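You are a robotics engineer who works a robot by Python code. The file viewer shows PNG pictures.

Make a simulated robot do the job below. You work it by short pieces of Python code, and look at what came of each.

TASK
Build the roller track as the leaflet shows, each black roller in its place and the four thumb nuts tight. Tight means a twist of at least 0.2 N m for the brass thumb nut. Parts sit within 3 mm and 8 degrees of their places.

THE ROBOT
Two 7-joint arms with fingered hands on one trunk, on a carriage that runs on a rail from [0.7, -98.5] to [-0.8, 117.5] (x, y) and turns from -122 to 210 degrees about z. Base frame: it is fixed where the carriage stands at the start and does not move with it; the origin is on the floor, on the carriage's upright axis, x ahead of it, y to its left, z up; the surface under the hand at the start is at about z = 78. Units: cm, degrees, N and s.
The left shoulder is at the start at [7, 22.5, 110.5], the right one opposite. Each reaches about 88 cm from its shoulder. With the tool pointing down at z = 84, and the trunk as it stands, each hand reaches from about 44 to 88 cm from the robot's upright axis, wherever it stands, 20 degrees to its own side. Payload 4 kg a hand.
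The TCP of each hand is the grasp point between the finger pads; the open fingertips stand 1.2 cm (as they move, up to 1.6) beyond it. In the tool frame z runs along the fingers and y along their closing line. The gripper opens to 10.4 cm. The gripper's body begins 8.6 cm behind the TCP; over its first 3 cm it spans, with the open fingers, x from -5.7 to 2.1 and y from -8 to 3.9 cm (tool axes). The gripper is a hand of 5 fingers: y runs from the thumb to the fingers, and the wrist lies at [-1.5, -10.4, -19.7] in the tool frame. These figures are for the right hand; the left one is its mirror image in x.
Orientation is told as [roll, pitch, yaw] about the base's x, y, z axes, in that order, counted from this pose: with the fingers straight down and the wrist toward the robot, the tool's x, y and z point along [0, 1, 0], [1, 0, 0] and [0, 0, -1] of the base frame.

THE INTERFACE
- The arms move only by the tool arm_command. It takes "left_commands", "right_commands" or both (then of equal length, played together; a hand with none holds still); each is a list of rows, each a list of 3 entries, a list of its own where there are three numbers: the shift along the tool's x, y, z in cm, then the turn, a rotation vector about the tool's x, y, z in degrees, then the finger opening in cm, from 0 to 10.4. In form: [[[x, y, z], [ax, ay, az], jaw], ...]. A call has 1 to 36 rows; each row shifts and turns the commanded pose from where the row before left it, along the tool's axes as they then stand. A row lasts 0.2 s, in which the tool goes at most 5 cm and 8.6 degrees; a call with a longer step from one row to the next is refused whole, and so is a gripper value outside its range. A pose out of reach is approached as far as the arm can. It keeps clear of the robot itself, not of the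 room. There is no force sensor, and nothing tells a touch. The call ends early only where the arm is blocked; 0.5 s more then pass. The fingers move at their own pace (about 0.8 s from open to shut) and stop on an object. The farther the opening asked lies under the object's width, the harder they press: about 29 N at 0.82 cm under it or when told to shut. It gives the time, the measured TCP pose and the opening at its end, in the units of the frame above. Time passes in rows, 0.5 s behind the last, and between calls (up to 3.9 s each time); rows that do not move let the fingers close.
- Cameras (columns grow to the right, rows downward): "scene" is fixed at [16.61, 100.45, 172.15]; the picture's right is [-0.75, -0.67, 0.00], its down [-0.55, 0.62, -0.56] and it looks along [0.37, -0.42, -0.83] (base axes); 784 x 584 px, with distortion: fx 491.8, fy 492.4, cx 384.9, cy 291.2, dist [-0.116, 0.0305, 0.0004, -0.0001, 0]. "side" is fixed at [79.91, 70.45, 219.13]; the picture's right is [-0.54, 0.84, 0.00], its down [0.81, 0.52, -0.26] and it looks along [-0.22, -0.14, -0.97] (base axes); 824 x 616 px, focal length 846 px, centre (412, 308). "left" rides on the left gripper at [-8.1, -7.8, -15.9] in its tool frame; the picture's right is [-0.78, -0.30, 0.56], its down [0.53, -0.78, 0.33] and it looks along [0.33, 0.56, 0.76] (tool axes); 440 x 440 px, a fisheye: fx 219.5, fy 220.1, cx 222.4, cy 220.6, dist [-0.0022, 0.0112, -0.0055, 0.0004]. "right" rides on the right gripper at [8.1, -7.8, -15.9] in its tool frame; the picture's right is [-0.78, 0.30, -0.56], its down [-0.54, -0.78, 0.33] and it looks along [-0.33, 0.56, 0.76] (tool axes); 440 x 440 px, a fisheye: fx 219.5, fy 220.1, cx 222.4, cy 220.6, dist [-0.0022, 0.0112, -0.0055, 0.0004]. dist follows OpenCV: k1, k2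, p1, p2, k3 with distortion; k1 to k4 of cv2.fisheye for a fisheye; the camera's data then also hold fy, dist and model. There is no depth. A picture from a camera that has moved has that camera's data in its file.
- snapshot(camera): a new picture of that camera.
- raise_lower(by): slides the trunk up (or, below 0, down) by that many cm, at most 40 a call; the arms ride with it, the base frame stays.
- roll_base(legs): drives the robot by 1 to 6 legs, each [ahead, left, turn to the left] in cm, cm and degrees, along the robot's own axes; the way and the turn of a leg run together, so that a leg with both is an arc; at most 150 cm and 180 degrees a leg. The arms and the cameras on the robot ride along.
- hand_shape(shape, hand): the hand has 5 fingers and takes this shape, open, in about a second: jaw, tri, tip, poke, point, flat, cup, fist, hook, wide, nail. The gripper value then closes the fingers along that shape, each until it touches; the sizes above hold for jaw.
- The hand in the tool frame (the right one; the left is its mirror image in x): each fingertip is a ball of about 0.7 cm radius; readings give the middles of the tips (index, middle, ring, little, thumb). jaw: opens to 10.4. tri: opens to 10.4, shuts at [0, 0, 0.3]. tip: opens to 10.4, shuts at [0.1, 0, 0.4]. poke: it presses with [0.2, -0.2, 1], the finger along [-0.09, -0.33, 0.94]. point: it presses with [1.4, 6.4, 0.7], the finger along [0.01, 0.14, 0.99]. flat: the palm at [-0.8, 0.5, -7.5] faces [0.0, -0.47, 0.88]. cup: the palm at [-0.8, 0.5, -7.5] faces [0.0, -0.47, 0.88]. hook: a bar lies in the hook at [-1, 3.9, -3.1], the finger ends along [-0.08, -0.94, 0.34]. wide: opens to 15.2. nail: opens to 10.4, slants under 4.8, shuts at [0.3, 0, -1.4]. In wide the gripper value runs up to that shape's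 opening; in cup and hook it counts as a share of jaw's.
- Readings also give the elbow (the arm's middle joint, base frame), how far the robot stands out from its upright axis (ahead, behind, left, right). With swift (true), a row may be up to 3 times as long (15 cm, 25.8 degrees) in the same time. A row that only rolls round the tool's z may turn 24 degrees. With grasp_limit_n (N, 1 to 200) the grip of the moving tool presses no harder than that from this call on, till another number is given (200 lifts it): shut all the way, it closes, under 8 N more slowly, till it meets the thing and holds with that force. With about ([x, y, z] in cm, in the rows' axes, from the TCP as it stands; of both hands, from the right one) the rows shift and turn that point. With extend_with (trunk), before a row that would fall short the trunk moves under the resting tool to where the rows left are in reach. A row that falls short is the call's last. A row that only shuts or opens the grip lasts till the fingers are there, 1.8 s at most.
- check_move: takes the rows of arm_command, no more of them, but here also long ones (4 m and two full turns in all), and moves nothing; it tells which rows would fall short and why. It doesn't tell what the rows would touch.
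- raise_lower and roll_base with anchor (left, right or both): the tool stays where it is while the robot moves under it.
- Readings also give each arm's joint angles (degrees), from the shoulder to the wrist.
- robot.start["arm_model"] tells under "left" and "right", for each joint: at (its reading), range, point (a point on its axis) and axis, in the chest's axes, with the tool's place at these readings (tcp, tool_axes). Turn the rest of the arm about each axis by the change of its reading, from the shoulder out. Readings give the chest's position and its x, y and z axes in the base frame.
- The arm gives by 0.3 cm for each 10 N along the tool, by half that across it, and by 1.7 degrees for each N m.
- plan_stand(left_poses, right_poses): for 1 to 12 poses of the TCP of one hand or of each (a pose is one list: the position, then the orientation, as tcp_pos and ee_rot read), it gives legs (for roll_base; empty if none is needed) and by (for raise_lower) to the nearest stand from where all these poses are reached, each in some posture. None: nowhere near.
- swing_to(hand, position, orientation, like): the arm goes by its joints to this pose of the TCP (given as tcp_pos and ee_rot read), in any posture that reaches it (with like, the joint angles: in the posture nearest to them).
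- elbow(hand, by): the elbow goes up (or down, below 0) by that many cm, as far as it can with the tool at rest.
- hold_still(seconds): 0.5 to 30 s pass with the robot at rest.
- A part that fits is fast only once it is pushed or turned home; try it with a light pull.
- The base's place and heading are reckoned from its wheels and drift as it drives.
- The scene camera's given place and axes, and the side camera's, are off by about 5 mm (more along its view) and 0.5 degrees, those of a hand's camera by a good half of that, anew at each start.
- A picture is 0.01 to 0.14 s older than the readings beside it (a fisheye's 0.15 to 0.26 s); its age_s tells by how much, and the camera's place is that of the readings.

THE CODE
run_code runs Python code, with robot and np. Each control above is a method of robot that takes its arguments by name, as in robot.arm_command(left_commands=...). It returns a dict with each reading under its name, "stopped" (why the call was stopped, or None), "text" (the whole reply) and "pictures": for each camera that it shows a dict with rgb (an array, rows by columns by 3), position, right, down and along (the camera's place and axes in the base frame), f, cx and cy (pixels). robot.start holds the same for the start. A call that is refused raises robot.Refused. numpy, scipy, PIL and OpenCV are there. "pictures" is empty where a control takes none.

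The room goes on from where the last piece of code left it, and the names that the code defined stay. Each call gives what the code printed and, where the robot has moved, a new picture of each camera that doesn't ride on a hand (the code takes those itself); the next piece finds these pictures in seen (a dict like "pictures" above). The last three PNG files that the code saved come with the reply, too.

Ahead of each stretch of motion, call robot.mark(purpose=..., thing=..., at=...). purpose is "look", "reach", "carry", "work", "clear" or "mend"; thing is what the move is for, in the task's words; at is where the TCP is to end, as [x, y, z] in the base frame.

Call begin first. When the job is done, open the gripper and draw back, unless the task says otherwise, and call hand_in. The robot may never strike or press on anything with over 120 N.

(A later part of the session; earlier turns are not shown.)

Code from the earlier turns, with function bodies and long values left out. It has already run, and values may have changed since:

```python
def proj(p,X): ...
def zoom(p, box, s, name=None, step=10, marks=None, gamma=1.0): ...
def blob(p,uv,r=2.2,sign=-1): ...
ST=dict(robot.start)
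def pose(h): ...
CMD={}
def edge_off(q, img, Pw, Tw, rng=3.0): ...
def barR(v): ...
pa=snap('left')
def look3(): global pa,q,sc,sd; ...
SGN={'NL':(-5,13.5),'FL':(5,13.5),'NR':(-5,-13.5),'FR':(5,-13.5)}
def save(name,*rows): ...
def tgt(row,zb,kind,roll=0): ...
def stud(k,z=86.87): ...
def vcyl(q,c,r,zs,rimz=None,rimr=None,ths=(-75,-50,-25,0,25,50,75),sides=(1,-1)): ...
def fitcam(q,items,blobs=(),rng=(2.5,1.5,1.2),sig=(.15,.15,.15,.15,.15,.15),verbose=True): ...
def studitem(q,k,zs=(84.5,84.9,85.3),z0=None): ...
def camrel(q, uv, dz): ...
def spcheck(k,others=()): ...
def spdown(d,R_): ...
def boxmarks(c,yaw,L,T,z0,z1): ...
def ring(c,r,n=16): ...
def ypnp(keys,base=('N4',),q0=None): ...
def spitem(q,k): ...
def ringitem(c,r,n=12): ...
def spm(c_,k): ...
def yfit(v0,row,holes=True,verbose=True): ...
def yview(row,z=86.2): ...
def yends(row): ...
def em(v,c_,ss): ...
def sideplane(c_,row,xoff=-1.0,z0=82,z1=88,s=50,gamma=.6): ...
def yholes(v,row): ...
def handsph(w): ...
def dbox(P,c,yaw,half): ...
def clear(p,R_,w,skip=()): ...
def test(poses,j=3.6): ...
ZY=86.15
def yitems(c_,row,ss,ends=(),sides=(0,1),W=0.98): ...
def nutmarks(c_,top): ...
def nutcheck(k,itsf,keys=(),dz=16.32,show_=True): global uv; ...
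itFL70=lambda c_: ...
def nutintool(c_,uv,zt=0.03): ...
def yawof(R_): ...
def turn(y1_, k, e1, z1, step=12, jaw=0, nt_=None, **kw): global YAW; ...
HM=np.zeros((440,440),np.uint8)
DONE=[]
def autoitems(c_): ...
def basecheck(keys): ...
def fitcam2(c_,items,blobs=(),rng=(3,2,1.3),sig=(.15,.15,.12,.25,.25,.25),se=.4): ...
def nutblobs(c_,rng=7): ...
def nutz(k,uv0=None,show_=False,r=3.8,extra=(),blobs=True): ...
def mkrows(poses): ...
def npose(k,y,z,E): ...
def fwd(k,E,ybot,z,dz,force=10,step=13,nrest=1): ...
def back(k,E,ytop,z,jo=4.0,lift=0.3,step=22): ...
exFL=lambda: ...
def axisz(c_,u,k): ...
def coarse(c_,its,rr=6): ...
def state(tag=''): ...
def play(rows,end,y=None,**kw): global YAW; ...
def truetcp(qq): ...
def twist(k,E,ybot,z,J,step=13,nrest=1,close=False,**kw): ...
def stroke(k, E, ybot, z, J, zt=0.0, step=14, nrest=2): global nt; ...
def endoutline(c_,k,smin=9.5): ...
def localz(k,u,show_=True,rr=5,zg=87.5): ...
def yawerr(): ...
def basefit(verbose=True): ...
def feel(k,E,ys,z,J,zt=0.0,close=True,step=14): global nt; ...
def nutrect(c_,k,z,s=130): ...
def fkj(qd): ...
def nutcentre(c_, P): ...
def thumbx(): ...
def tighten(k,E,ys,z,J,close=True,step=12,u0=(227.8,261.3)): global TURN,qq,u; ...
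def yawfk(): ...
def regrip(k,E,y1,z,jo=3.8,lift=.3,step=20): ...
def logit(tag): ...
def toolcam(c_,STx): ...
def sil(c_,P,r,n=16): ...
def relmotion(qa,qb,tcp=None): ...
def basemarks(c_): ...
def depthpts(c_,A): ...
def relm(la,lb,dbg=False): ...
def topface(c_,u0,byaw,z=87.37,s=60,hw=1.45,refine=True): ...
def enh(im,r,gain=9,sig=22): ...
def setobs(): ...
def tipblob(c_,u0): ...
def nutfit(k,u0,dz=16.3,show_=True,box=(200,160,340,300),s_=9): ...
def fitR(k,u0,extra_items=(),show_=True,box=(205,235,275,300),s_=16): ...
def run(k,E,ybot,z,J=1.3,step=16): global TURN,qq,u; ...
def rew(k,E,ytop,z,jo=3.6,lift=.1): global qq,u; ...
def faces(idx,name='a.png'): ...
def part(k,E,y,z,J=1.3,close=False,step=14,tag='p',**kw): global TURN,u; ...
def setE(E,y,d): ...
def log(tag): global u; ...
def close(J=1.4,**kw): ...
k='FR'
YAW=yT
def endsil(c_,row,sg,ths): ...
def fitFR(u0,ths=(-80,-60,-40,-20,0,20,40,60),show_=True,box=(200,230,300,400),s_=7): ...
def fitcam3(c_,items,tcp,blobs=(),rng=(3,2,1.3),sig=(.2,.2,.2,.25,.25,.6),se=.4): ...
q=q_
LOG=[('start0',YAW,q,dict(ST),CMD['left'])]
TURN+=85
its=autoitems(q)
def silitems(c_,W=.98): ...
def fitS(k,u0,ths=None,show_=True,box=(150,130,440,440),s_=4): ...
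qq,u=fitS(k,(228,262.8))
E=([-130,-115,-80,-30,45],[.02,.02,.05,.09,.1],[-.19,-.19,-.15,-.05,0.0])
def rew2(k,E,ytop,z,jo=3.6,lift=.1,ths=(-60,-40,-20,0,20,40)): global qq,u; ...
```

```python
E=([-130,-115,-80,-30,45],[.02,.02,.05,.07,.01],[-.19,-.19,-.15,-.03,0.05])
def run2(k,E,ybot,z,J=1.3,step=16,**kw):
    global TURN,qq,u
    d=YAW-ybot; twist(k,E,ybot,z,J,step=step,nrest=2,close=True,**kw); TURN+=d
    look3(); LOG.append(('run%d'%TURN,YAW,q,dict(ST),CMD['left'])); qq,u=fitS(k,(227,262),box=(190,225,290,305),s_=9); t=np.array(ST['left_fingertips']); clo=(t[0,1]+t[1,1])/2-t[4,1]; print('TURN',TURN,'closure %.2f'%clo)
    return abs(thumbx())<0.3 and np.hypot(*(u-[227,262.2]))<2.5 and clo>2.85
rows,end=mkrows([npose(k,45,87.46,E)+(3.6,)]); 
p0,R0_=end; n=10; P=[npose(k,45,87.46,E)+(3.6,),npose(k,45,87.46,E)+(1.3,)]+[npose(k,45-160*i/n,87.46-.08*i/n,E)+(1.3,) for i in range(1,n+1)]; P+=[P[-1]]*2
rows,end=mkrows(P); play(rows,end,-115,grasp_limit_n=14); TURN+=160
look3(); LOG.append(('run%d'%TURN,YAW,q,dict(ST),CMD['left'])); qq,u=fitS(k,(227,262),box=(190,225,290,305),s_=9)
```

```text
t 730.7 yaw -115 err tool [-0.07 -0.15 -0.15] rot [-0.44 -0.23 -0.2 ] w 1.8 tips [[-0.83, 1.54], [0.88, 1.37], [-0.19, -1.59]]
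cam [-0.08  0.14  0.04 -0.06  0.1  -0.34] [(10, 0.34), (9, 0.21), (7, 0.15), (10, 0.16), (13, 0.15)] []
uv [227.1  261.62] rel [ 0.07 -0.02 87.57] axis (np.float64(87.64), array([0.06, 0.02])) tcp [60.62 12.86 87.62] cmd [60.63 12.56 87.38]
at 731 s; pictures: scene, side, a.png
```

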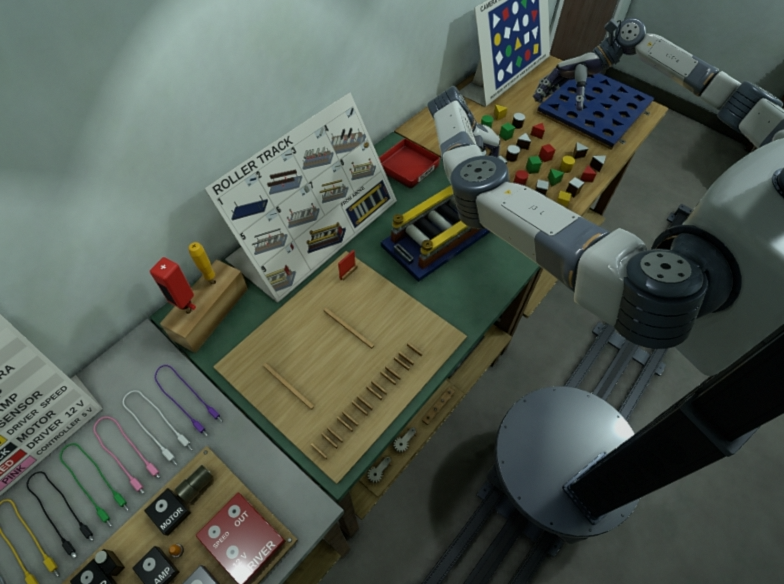

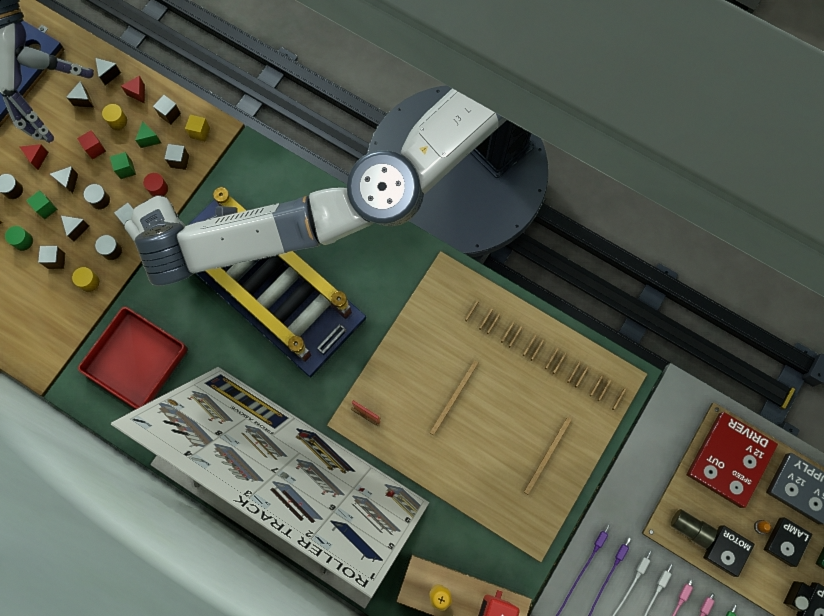

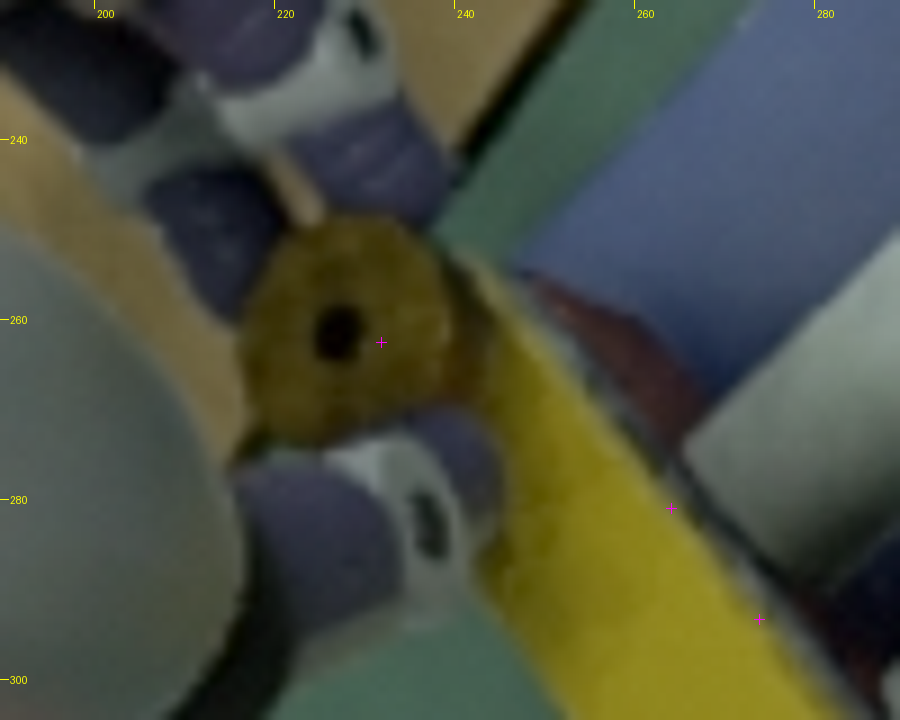

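```python
for i in range(3):
    zt_=87.44-.025*i
    if not rew2(k,E,45,zt_): print('off at top'); break
    if not run2(k,E,-115,87.38-.01*i): print('off at bottom'); break
```

```text
t 734.1 yaw 45 err tool [ 0.23 -0.   -0.37] rot [-0.07  0.07 -0.2 ] w 3.58 tips [[-0.88, 2.47], [0.89, 2.59], [-0.02, -2.58]]
cam [ 0.01  0.   -0.27 -0.03 -0.15  0.18] [(2, 0.09), (6, 0.21), (14, 0.15)] []
uv [226.61 262.71] rel [-0.07  0.27 87.51] axis (np.float64(87.91), array([-0.06, -0.  ])) tcp [60.65 12.83 87.55] cmd [60.62 12.69 87.44]
  zt -0.18 in tool [ 0.05 -0.07 -0.18]
t 737.9 yaw -115 err tool [-0.15 -0.07 -0.21] rot [-0.36  0.17 -0.2 ] w 1.73 tips [[-0.81, 1.52], [0.85, 1.35], [0.03, -1.83]]
cam [-0.09 -0.03 -0.09 -0.1   0.09 -0.13] [(10, 0.25), (9, 0.22), (8, 0.13), (10, 0.07), (13, 0.18)] []
uv [227.21 262.08] rel [ 0.07 -0.02 87.53] axis (np.float64(87.6), array([0.05, 0.02])) tcp [60.63 12.76 87.58] cmd [60.63 12.56 87.38]
TURN 480 closure 3.27
t 741.6 yaw 45 err tool [ 0.26  0.21 -0.26] rot [ 0.   0.  -0.4] w 3.61 tips [[-0.8, 2.45], [0.89, 2.48], [-0.03, -2.61]]
cam [ 0.11 -0.04 -0.17  0.02 -0.09  0.51] [(2, 0.14), (6, 0.03), (14, 0.15)] []
uv [226.96 263.26] rel [-0.03  0.27 87.51] axis (np.float64(87.9), array([-0.02, -0.  ])) tcp [60.74 12.85 87.55] cmd [60.62 12.69 87.42]
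  zt -0.13 in tool [ 0.09 -0.1  -0.13]
t 745.1 yaw -115 err tool [-0.04 -0.42 -0.29] rot [-0.23  0.22 -0.2 ] w 2.01 tips [[-0.85, 1.66], [0.92, 1.43], [-0.06, -1.62]]
cam [-0.12 -0.   -0.16 -0.11  0.09  0.18] [(10, 0.3), (9, 0.24), (8, 0.14), (10, 0.18), (13, 0.13)] []
uv [227.15 261.17] rel [ 0.08  0.01 87.49] axis (np.float64(87.51), array([0.08, 0.03])) tcp [60.69 12.91 87.54] cmd [60.63 12.56 87.37]
TURN 640 closure 3.17
t 748.4 yaw 45 err tool [ 0.19  0.07 -0.35] rot [-0.14  0.14 -0.2 ] w 3.83 tips [[-0.94, 2.5], [0.91, 2.46], [0.09, -2.63]]
cam [ 0.1  -0.   -0.12 -0.01 -0.02 -0.38] [(6, 0.23), (14, 0.19)] []
uv [226.37 262.55] rel [-0.06  0.26 87.46] axis (np.float64(87.83), array([-0.05, -0.  ])) tcp [60.64 12.73 87.5 ] cmd [60.62 12.69 87.39]
  zt -0.15 in tool [ 0.12  0.01 -0.15]
t 751.9 yaw -115 err tool [ 0.02 -0.24 -0.27] rot [-0.35 -0.28 -0.3 ] w 1.9 tips [[-0.84, 1.5], [0.9, 1.28], [-0.13, -1.73]]
cam [-0.07  0.05 -0.21 -0.16  0.09 -0.18] [(11, 0.23), (9, 0.24), (8, 0.13), (10, 0.13), (13, 0.16)] []
uv [228.18 261.84] rel [ 0.05  0.05 87.53] axis (np.float64(87.5), array([0.06, 0.02])) tcp [60.66 12.79 87.6 ] cmd [60.63 12.56 87.36]
TURN 800 closure 3.12
at 752 s; pictures: scene, side, a.png
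```

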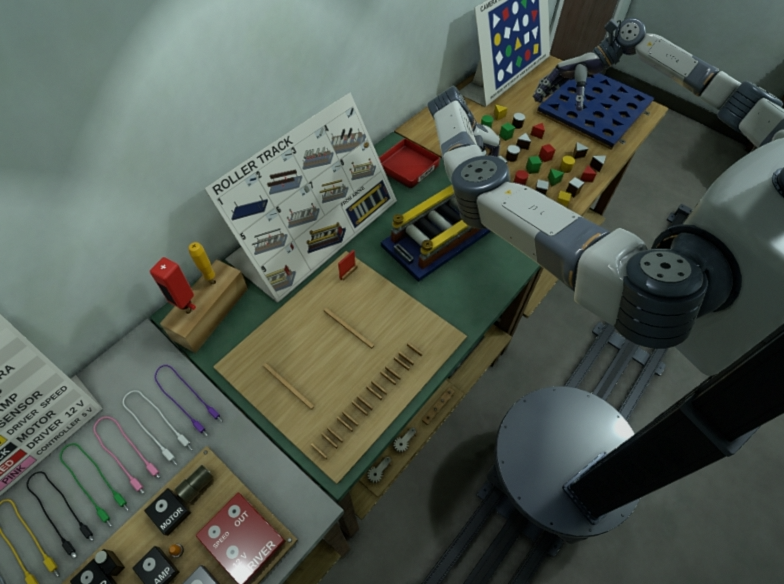

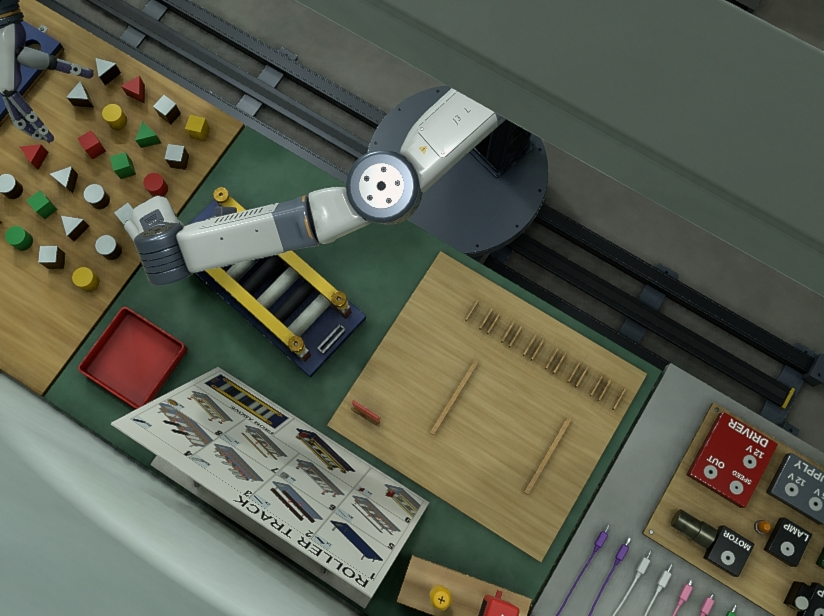

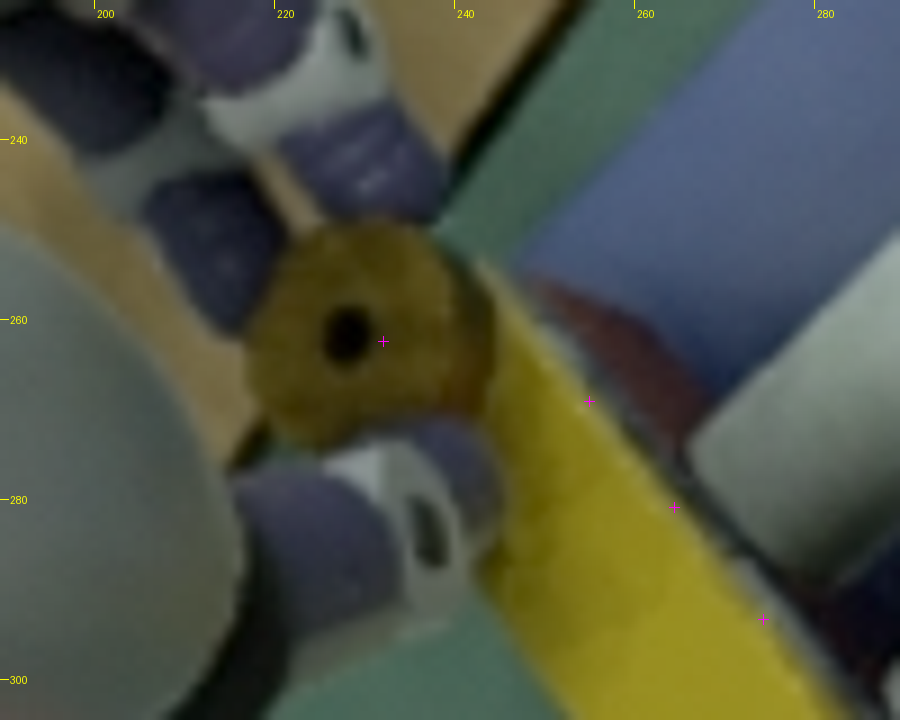

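```python
E=([-130,-115,-80,-30,45],[-.01,-.01,.03,.07,.0],[-.21,-.21,-.16,-.04,0.04])
for i in range(3):
    if not rew2(k,E,45,87.37-.01*i): print('off at top'); break
    if not run2(k,E,-115,87.33-.015*i): print('off at bottom'); break
faces([i for i,l in enumerate(LOG) if l[0].startswith(('run','t160'))],'b.png')
```

```text
t 755.5 yaw 45 err tool [ 0.16  0.11 -0.19] rot [-0.28 -0.14 -0.3 ] w 3.67 tips [[-0.9, 2.53], [0.89, 2.42], [-0.02, -2.56]]
cam [ 0.15  0.06 -0.17 -0.01 -0.13  0.41] [(6, 0.18), (14, 0.18)] []
uv [226.6  262.68] rel [-0.07  0.26 87.4 ] axis (np.float64(87.78), array([-0.07, -0.  ])) tcp [60.67 12.78 87.43] cmd [60.61 12.68 87.37]
  zt -0.16 in tool [ 0.11 -0.05 -0.16]
t 759.5 yaw -115 err tool [-0.04 -0.21 -0.2 ] rot [-0.18  0.08 -0.3 ] w 1.91 tips [[-0.87, 1.35], [0.91, 1.51], [-0.13, -1.76]]
cam [ 0.03  0.11 -0.11 -0.15  0.07 -0.23] [(10, 0.26), (9, 0.23), (8, 0.11), (10, 0.07), (13, 0.14)] []
uv [227.08 262.34] rel [ 0.06 -0.01 87.41] axis (np.float64(87.46), array([0.05, 0.02])) tcp [60.62 12.83 87.47] cmd [60.6  12.54 87.33]
TURN 960 closure 3.19
t 762.9 yaw 45 err tool [ 0.05  0.14 -0.33] rot [ 0.   0.  -0.1] w 3.62 tips [[-0.84, 2.56], [0.93, 2.53], [-0.03, -2.62]]
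cam [ 0.12 -0.02 -0.26 -0.02 -0.18  0.51] [(6, 0.09), (14, 0.22)] []
uv [226.49 263.43] rel [-0.04  0.13 87.56] axis (np.float64(87.75), array([-0.03, -0.  ])) tcp [60.76 12.69 87.59] cmd [60.61 12.68 87.36]
  zt 0.04 in tool [ 0.22 -0.03  0.04]
t 766.4 yaw -115 err tool [-0.02 -0.18 -0.41] rot [-0.31  0.04 -0.4 ] w 1.91 tips [[-0.92, 1.55], [0.91, 1.47], [-0.07, -1.73]]
cam [ 0.04 -0.06 -0.03 -0.    0.09  0.06] [(10, 0.22), (9, 0.19), (8, 0.14), (10, 0.17), (13, 0.13)] []
uv [227.95 262.73] rel [ 0.04  0.14 87.59] axis (np.float64(87.42), array([0.08, 0.03])) tcp [60.61 12.87 87.63] cmd [60.6  12.54 87.32]
TURN 1120 closure 3.24
t 769.8 yaw 45 err tool [-0.    0.09 -0.54] rot [-0.14 -0.14 -0.4 ] w 3.67 tips [[-0.82, 2.45], [0.88, 2.4], [0.01, -2.58]]
cam [ 0.12 -0.03 -0.15 -0.01 -0.03 -0.46] [(6, 0.19), (14, 0.18)] []
uv [227.24 263.54] rel [-0.04  0.06 87.61] axis (np.float64(87.69), array([-0.04, -0.  ])) tcp [60.74 12.68 87.65] cmd [60.61 12.68 87.35]
  zt 0.14 in tool [ 0.21 -0.02  0.14]
t 773.2 yaw -115 err tool [-0.05 -0.21 -0.38] rot [ 0.13  0.05 -0.4 ] w 2.0 tips [[-0.87, 1.47], [0.85, 1.53], [-0.17, -1.65]]
cam [-0.07  0.14 -0.07 -0.08  0.09 -0.16] [(10, 0.27), (9, 0.2), (8, 0.14), (10, 0.12), (13, 0.16)] []
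uv [228.04 262.73] rel [ 0.02  0.17 87.56] axis (np.float64(87.34), array([0.07, 0.03])) tcp [60.63 12.89 87.61] cmd [60.6  12.54 87.3 ]
TURN 1280 closure 3.15
at 773 s; pictures: scene, side, a.png, b.png
```

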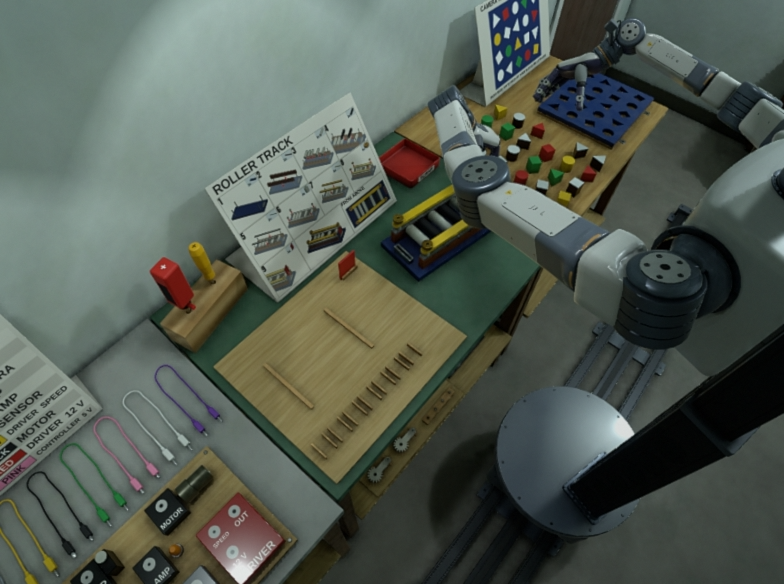

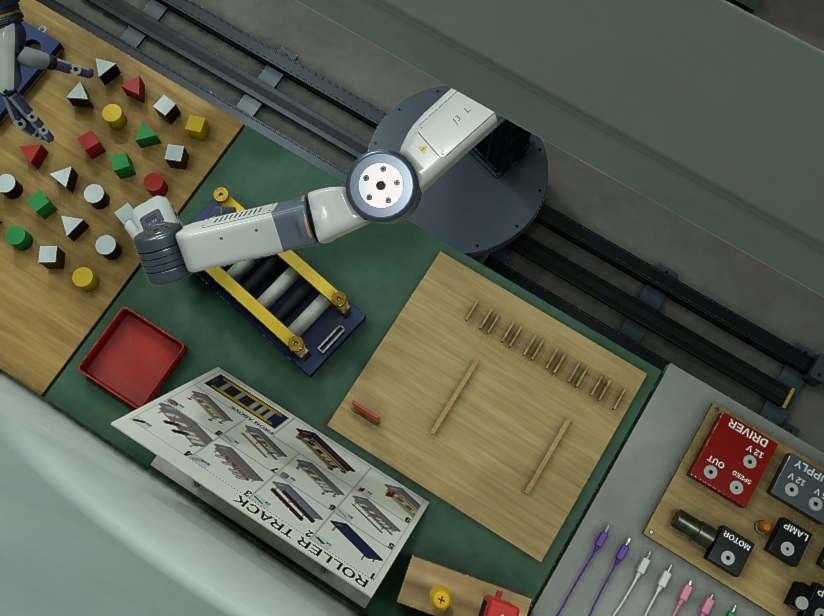

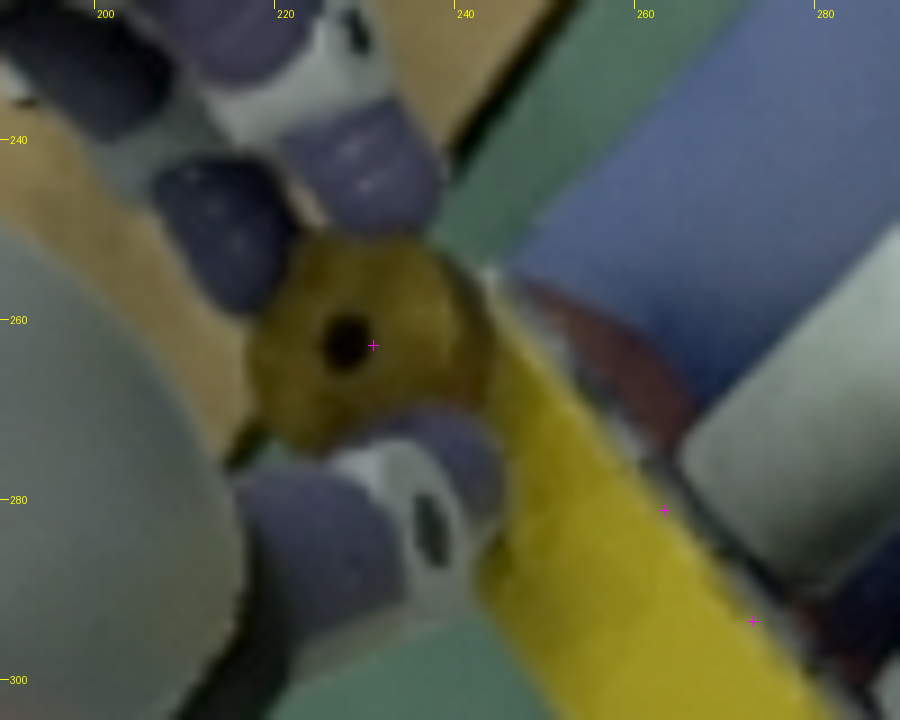

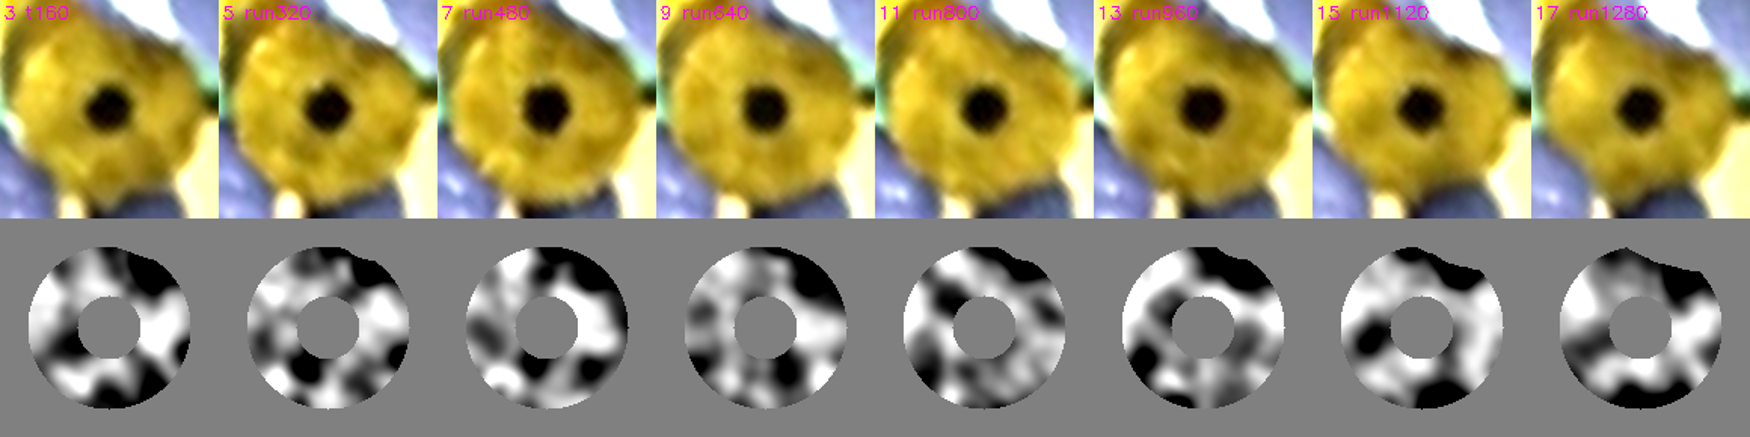

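```python
E=([-130,-115,-80,-30,45],[-.01,-.01,.03,.05,-.04],[-.21,-.21,-.16,-.03,0.06])
ok=rew2(k,E,45,87.26)
if ok: ok=run2(k,E,-115,87.24)
print(ok)
```

```text
t 776.6 yaw 45 err tool [ 0.08  0.02 -0.47] rot [ 0.   0.  -0.7] w 3.65 tips [[-0.97, 2.48], [0.93, 2.5], [0.02, -2.61]]
cam [ 0.   -0.16 -0.17 -0.02 -0.1   0.51] [(6, 0.19), (14, 0.19)] []
uv [227.91 262.47] rel [-0.06  0.1  87.48] axis (np.float64(87.63), array([-0.06, -0.  ])) tcp [60.6  12.72 87.52] cmd [60.57 12.7  87.26]
  zt 0.05 in tool [0.08 0.04 0.05]
t 780.3 yaw -115 err tool [-0.03 -0.15 -0.4 ] rot [-0.22 -0.01 -0.4 ] w 1.88 tips [[-0.89, 1.46], [1.01, 1.32], [-0.08, -1.71]]
cam [-0.13  0.08 -0.07 -0.01  0.09 -0.17] [(11, 0.2), (9, 0.24), (7, 0.15), (10, 0.04), (13, 0.12)] []
uv [228.91 263.45] rel [ 0.02  0.17 87.55] axis (np.float64(87.32), array([0.08, 0.03])) tcp [60.56 12.76 87.59] cmd [60.6  12.54 87.24]
TURN 1440 closure 3.10
True
at 780 s; pictures: scene, side, a.png
```

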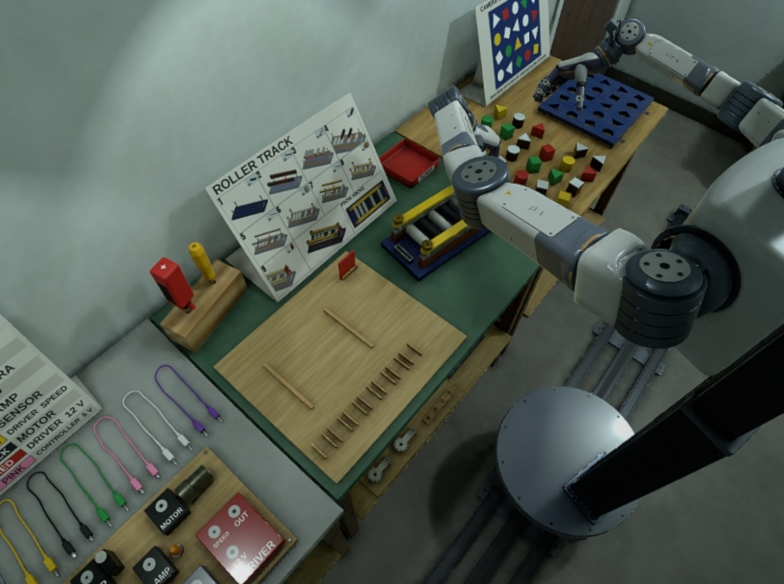

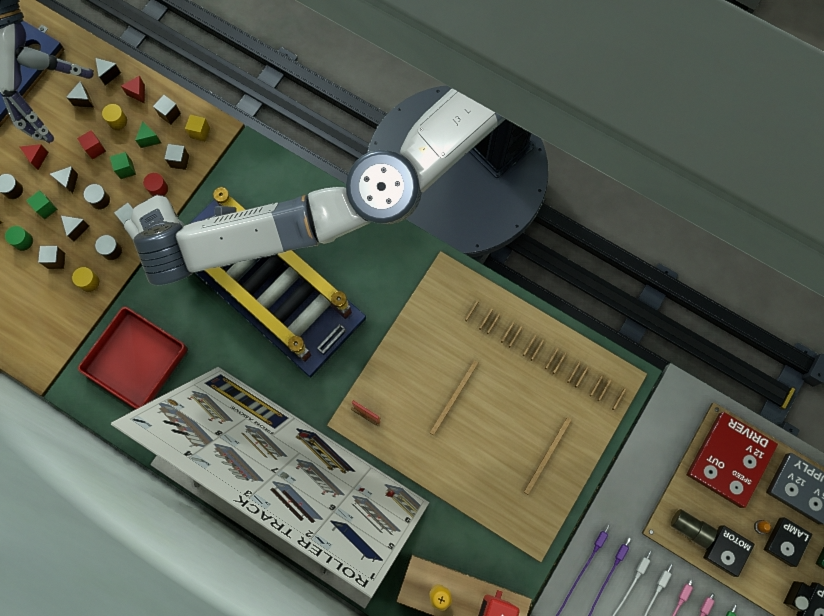

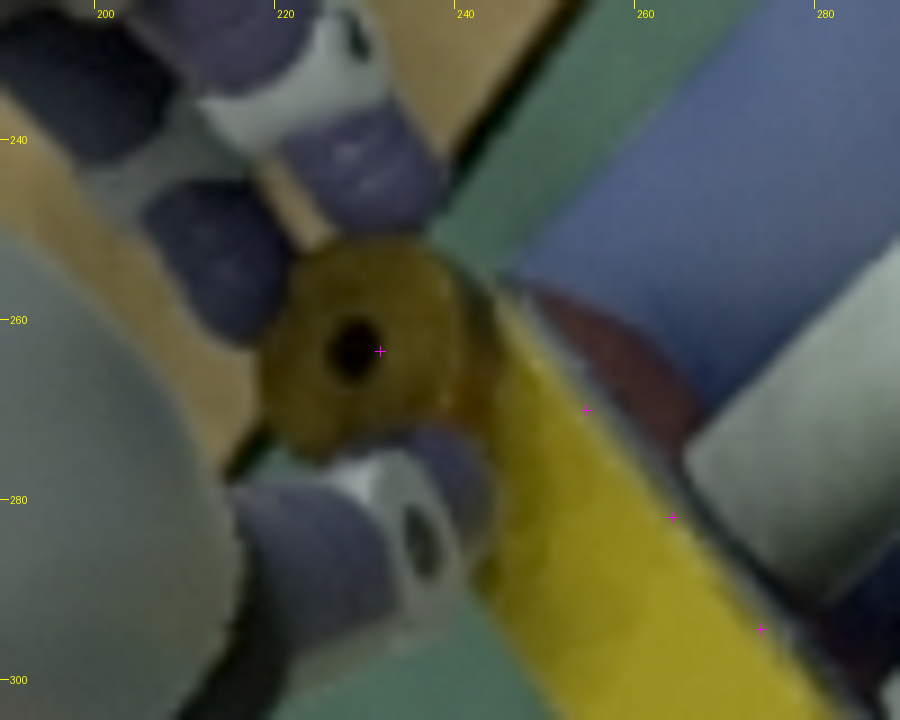

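```python
regrip(k,E,8,87.12,jo=3.6,lift=.15,step=22)
log('open'); qq,u=fitS(k,u,ths=(-60,-40,-20,0,20),box=(190,225,290,305),s_=9); zt=truetcp(qq)[2]-87.4; print(zt,nutintool(q,u,zt).round(2))
```

```text
t 783.2 yaw 8 err tool [-0.   -0.07 -0.75] rot [-0.11  0.09 -0.3 ] w 3.53 tips [[-0.84, 2.52], [0.94, 2.51], [0.05, -2.66]]
    20 open1440 uv [226.8 263.1] in tool [0.16 0.01] closure 5.17 z 87.87
cam [ 0.1  -0.1  -0.07 -0.16 -0.18 -2.  ] [(7, 0.16), (7, 0.28), (5, 0.11), (10, 0.2)] []
uv [226.83 263.15] rel [-0.    0.03 87.55] axis (np.float64(87.59), array([-0.02,  0.01])) tcp [60.61 12.55 87.59] cmd [60.58 12.67 87.12]
0.1891293271429646 [0.25 0.1  0.19]
at 783 s; pictures: scene, side, a.png
```

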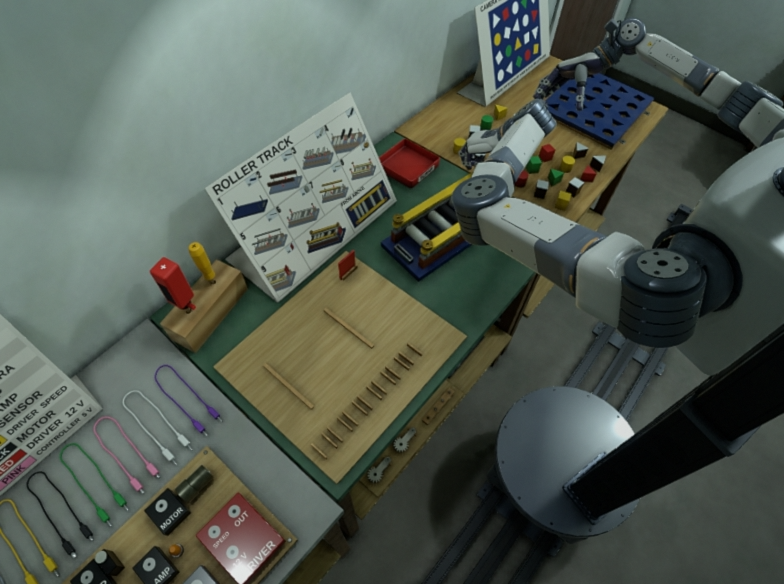

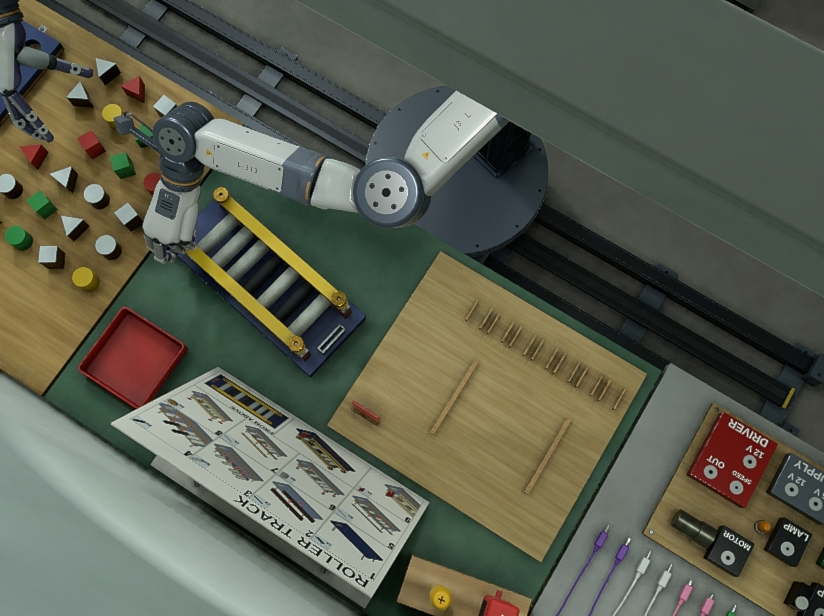

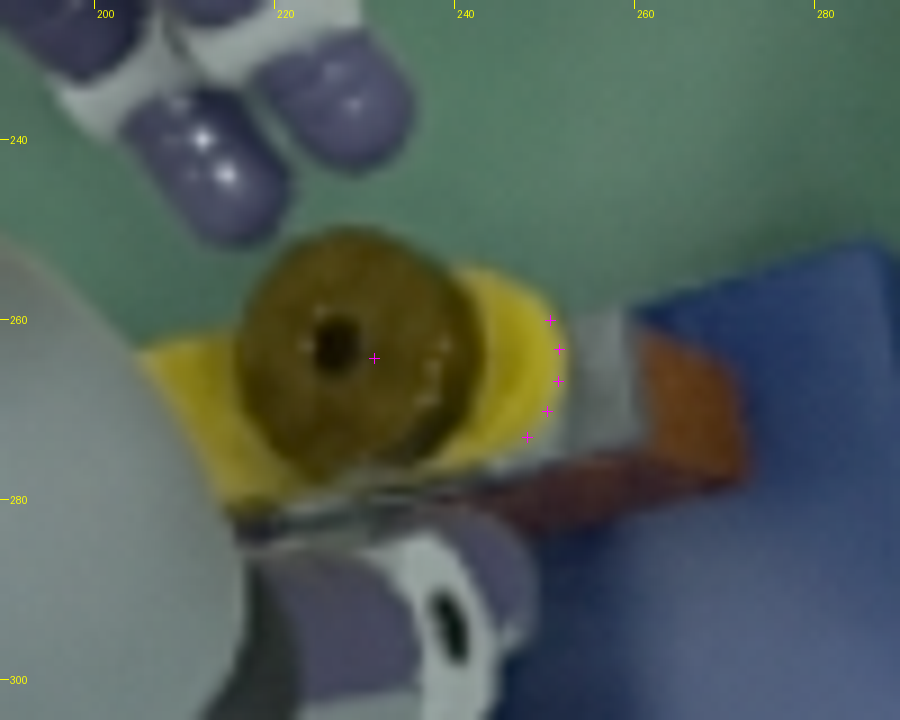

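```python
LOG.pop(); log('open'); qq,u=fitS(k,u,ths=(-60,-40,-20,0,20),box=(190,225,290,305),s_=9); zt=truetcp(qq)[2]-87.4; print(zt,nutintool(q,u,zt).round(2), ST['clock'], pa.get('age_s'))
```

```text
20 open1440 uv [226.9 263.1] in tool [0.15 0.01] closure 5.17 z 87.87
cam [ 0.1  -0.1  -0.08 -0.17 -0.2  -2.  ] [(7, 0.15), (7, 0.26), (5, 0.11), (10, 0.19)] []
uv [226.89 263.13] rel [-0.    0.03 87.55] axis (np.float64(87.58), array([-0.02,  0.01])) tcp [60.6  12.55 87.59] cmd [60.58 12.67 87.12]
0.18683282103960153 [0.24 0.1  0.19] 783.2 0.208
at 783 s; pictures: a.png
```

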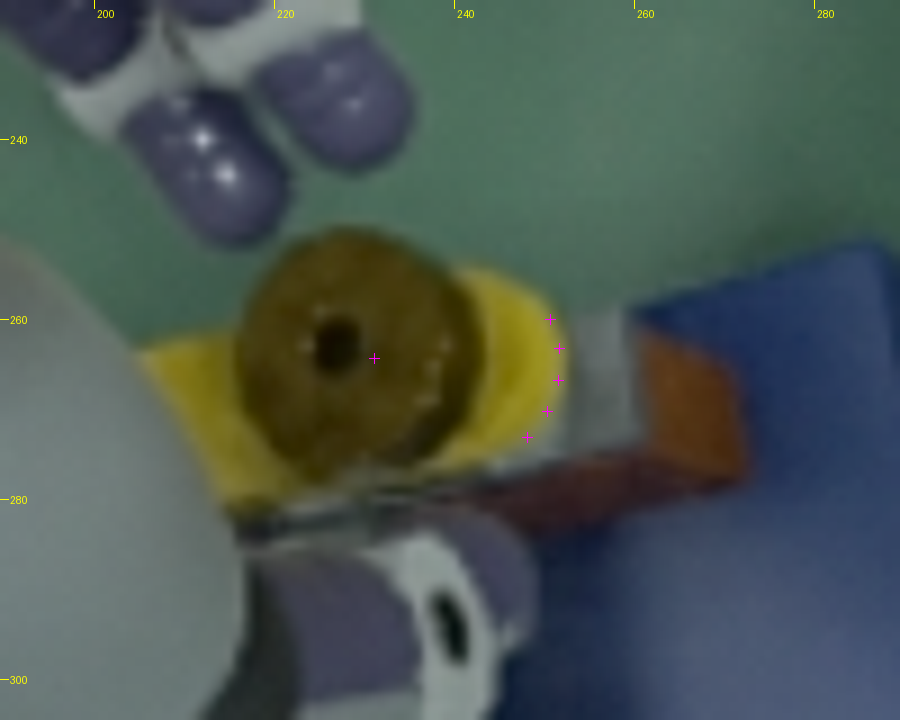

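```python
E=([-130,-115,-80,-30,8,45],[-.01,-.01,.03,.05,0.0,-.04],[-.21,-.21,-.16,0.0,.08,0.06])
P=[npose(k,8,87.05,E)+(3.6,)]*3; rows,end=mkrows(P); play(rows,end,8)
LOG.pop(); log('open'); qq,u=fitS(k,u,ths=(-60,-40,-20,0,20),box=(190,225,290,305),s_=9); zt=truetcp(qq)[2]-87.4; print(zt,nutintool(q,u,zt).round(2), ST['chest position'])
```

```text
t 783.9 yaw 8 err tool [-0.07 -0.04 -0.54] rot [ 0.07  0.21 -0.7 ] w 3.53 tips [[-0.84, 2.52], [0.94, 2.51], [0.05, -2.66]]
    20 open1440 uv [226.6 262.4] in tool [0.18 0.04] closure 5.17 z 87.59
cam [ 0.07 -0.18 -0.1  -0.13 -0.31  0.14] [(8, 0.12), (8, 0.28), (5, 0.19), (11, 0.15)] []
uv [226.63 262.37] rel [ 0.04  0.11 87.42] axis (np.float64(87.58), array([-0.03,  0.02])) tcp [60.61 12.59 87.48] cmd [60.58 12.74 87.05]
0.0780789563543749 [0.22 0.08 0.08] [-0.22, 33.08, 122.43]
at 784 s; pictures: scene, side, a.png
```

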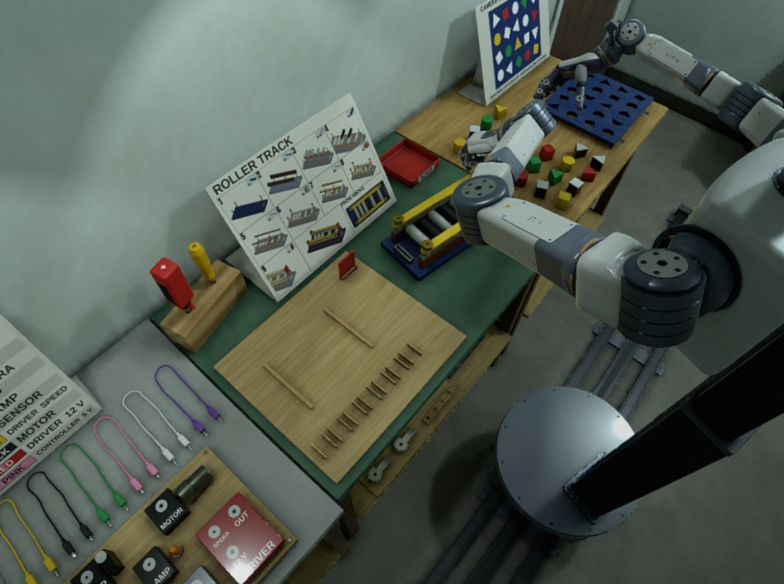

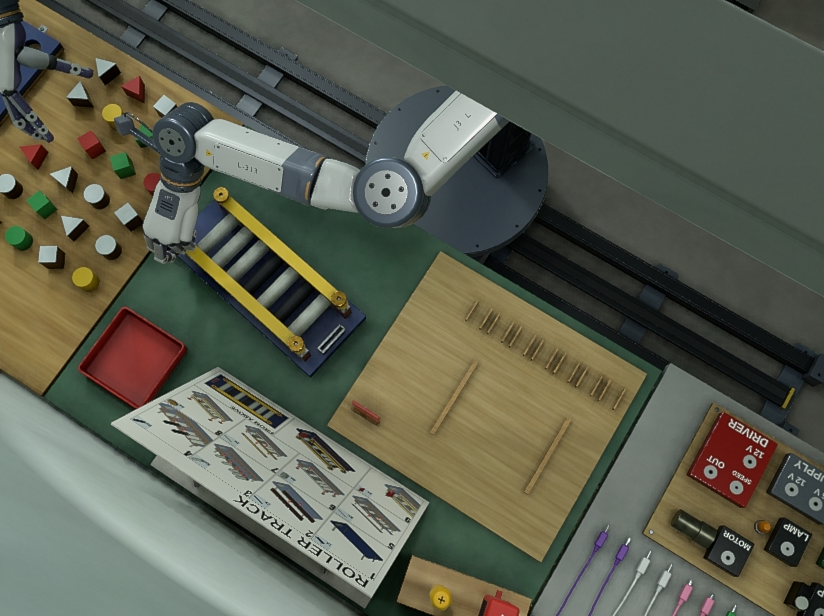

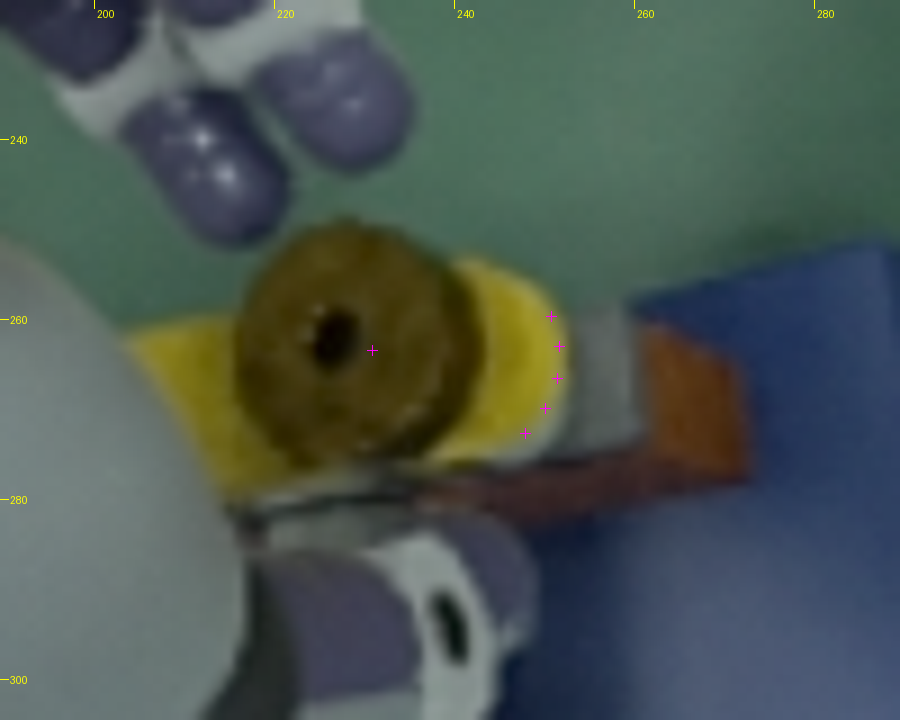

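```python
E=([-130,-115,-80,-30,8,45],[-.01,-.01,.03,.05,0.0,-.04],[-.21,-.21,-.16,0.02,.13,0.06])
clo=close(1.0,grasp_limit_n=21)
if clo>2.9 and abs(thumbx())<.25:
    print(part(k,E,-24,87.05,J=1.0,step=8))
n_=len(LOG); faces([18,20,21,22][:n_-19+1])
zoom(q,(190,225,290,305),8,'b.png',step=20,gamma=.7)
```

```text
t 785.6 yaw 8 err tool [-0.06 -0.08 -0.51] rot [ 0.07  0.21 -0.7 ] w 1.53 tips [[-0.82, 1.4], [0.91, 1.47], [0.0, -1.39]]
    21 closed1440 uv [225.9 262.2] in tool [0.21 0.11] closure 2.83 z 87.56
Traceback (most recent call last):
  File "code344", line 6, in <module>
    n_=len(LOG); faces([18,20,21,22][:n_-19+1])
                 ~~~~~^^^^^^^^^^^^^^^^^^^^^^^^^
  File "code300", line 13, in faces
    im,r=topface(LOG[i][2],(227.3,262),BASE[2],s=50,z=LOG[i][4][0][2]+.2); a=np.clip(255*(np.clip(im,0,255)/np.percentile(im[r<1],98))**.9*.9,0,255).astype(np.uint8).copy(); cv2.putText(a,'%d %s'%(i,LOG[i][0]),(2,12),0,.4,(255,0,255)); A_.append(a); B2.append(enh(im,r,sig=18,gain=7))
                 ~~~^^^
IndexError: list index out of range
at 786 s; pictures: scene, side
```

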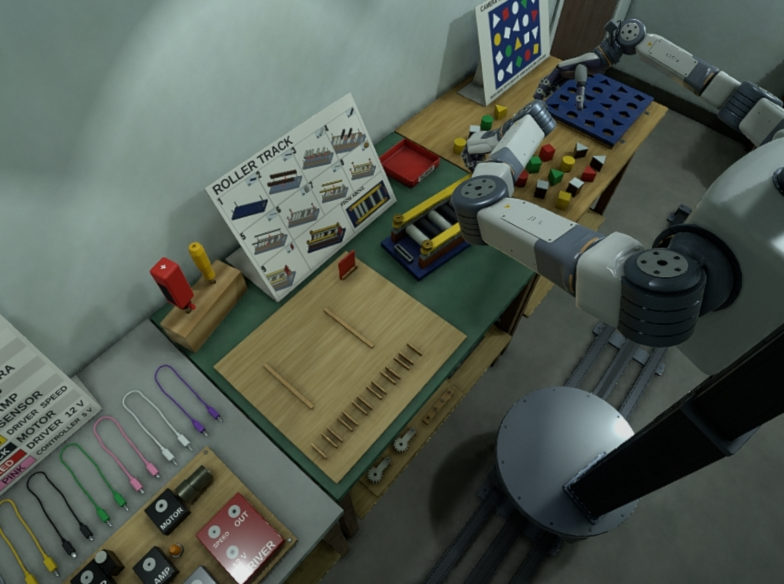

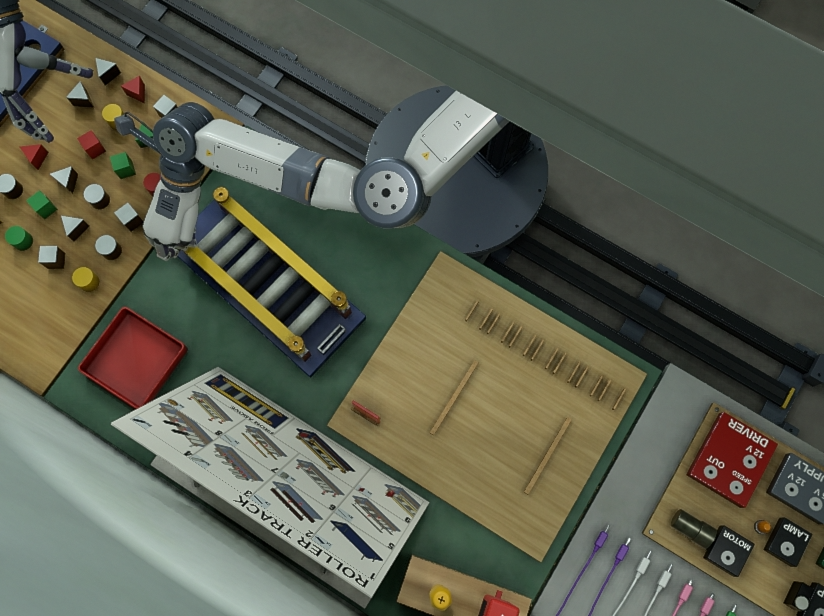

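```python
print(ST['left_fingertips'])
z1=zoom(LOG[20][2],(195,225,265,305),11,None,step=20,gamma=.6); z2=zoom(q,(195,225,265,305),11,None,step=20,gamma=.6)
save('b.png',[np.array(z1),np.array(z2)])
relm(LOG[20],LOG[21])
```

```text
[[-0.82, 1.4, 0.35], [0.91, 1.47, 0.34], [2.53, -0.56, -6.35], [3.61, -0.76, -6.9], [0.0, -1.39, 0.24]]
open1440->closed1440 d [-0.02 -0.03 -0.05] tilt [0.02 0.06] YAW -0.023 +- 0.009 n 5 63 res 0.12
at 786 s; pictures: b.png
```

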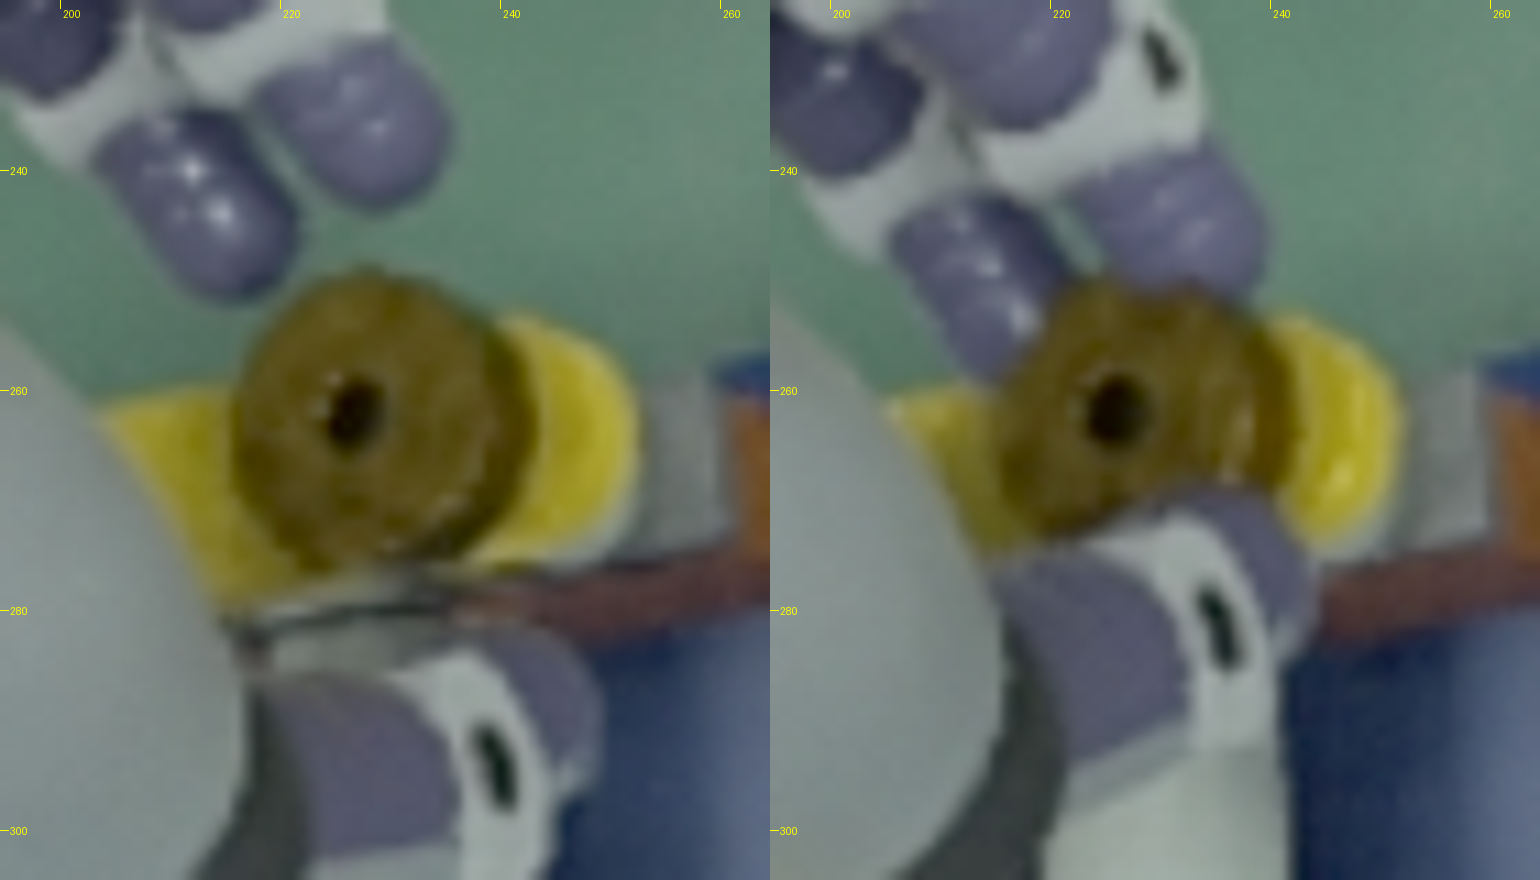

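```python
print(part(k,E,-24,87.03,J=1.0,step=8))
faces([18,20,21,22])
zoom(q,(195,225,265,305),8,'b.png',step=20,gamma=.6)
```

```text
t 786.9 yaw -24 err tool [ 0.02 -0.26 -0.43] rot [ 0.23 -0.21 -0.5 ] w 1.51 tips [[-0.92, 1.4], [0.86, 1.36], [-0.16, -1.45]]
   TURN 1472 uv [226.2 261.8] closure 2.83 fk -0.24
False
at 787 s; pictures: scene, side, a.png, b.png
```

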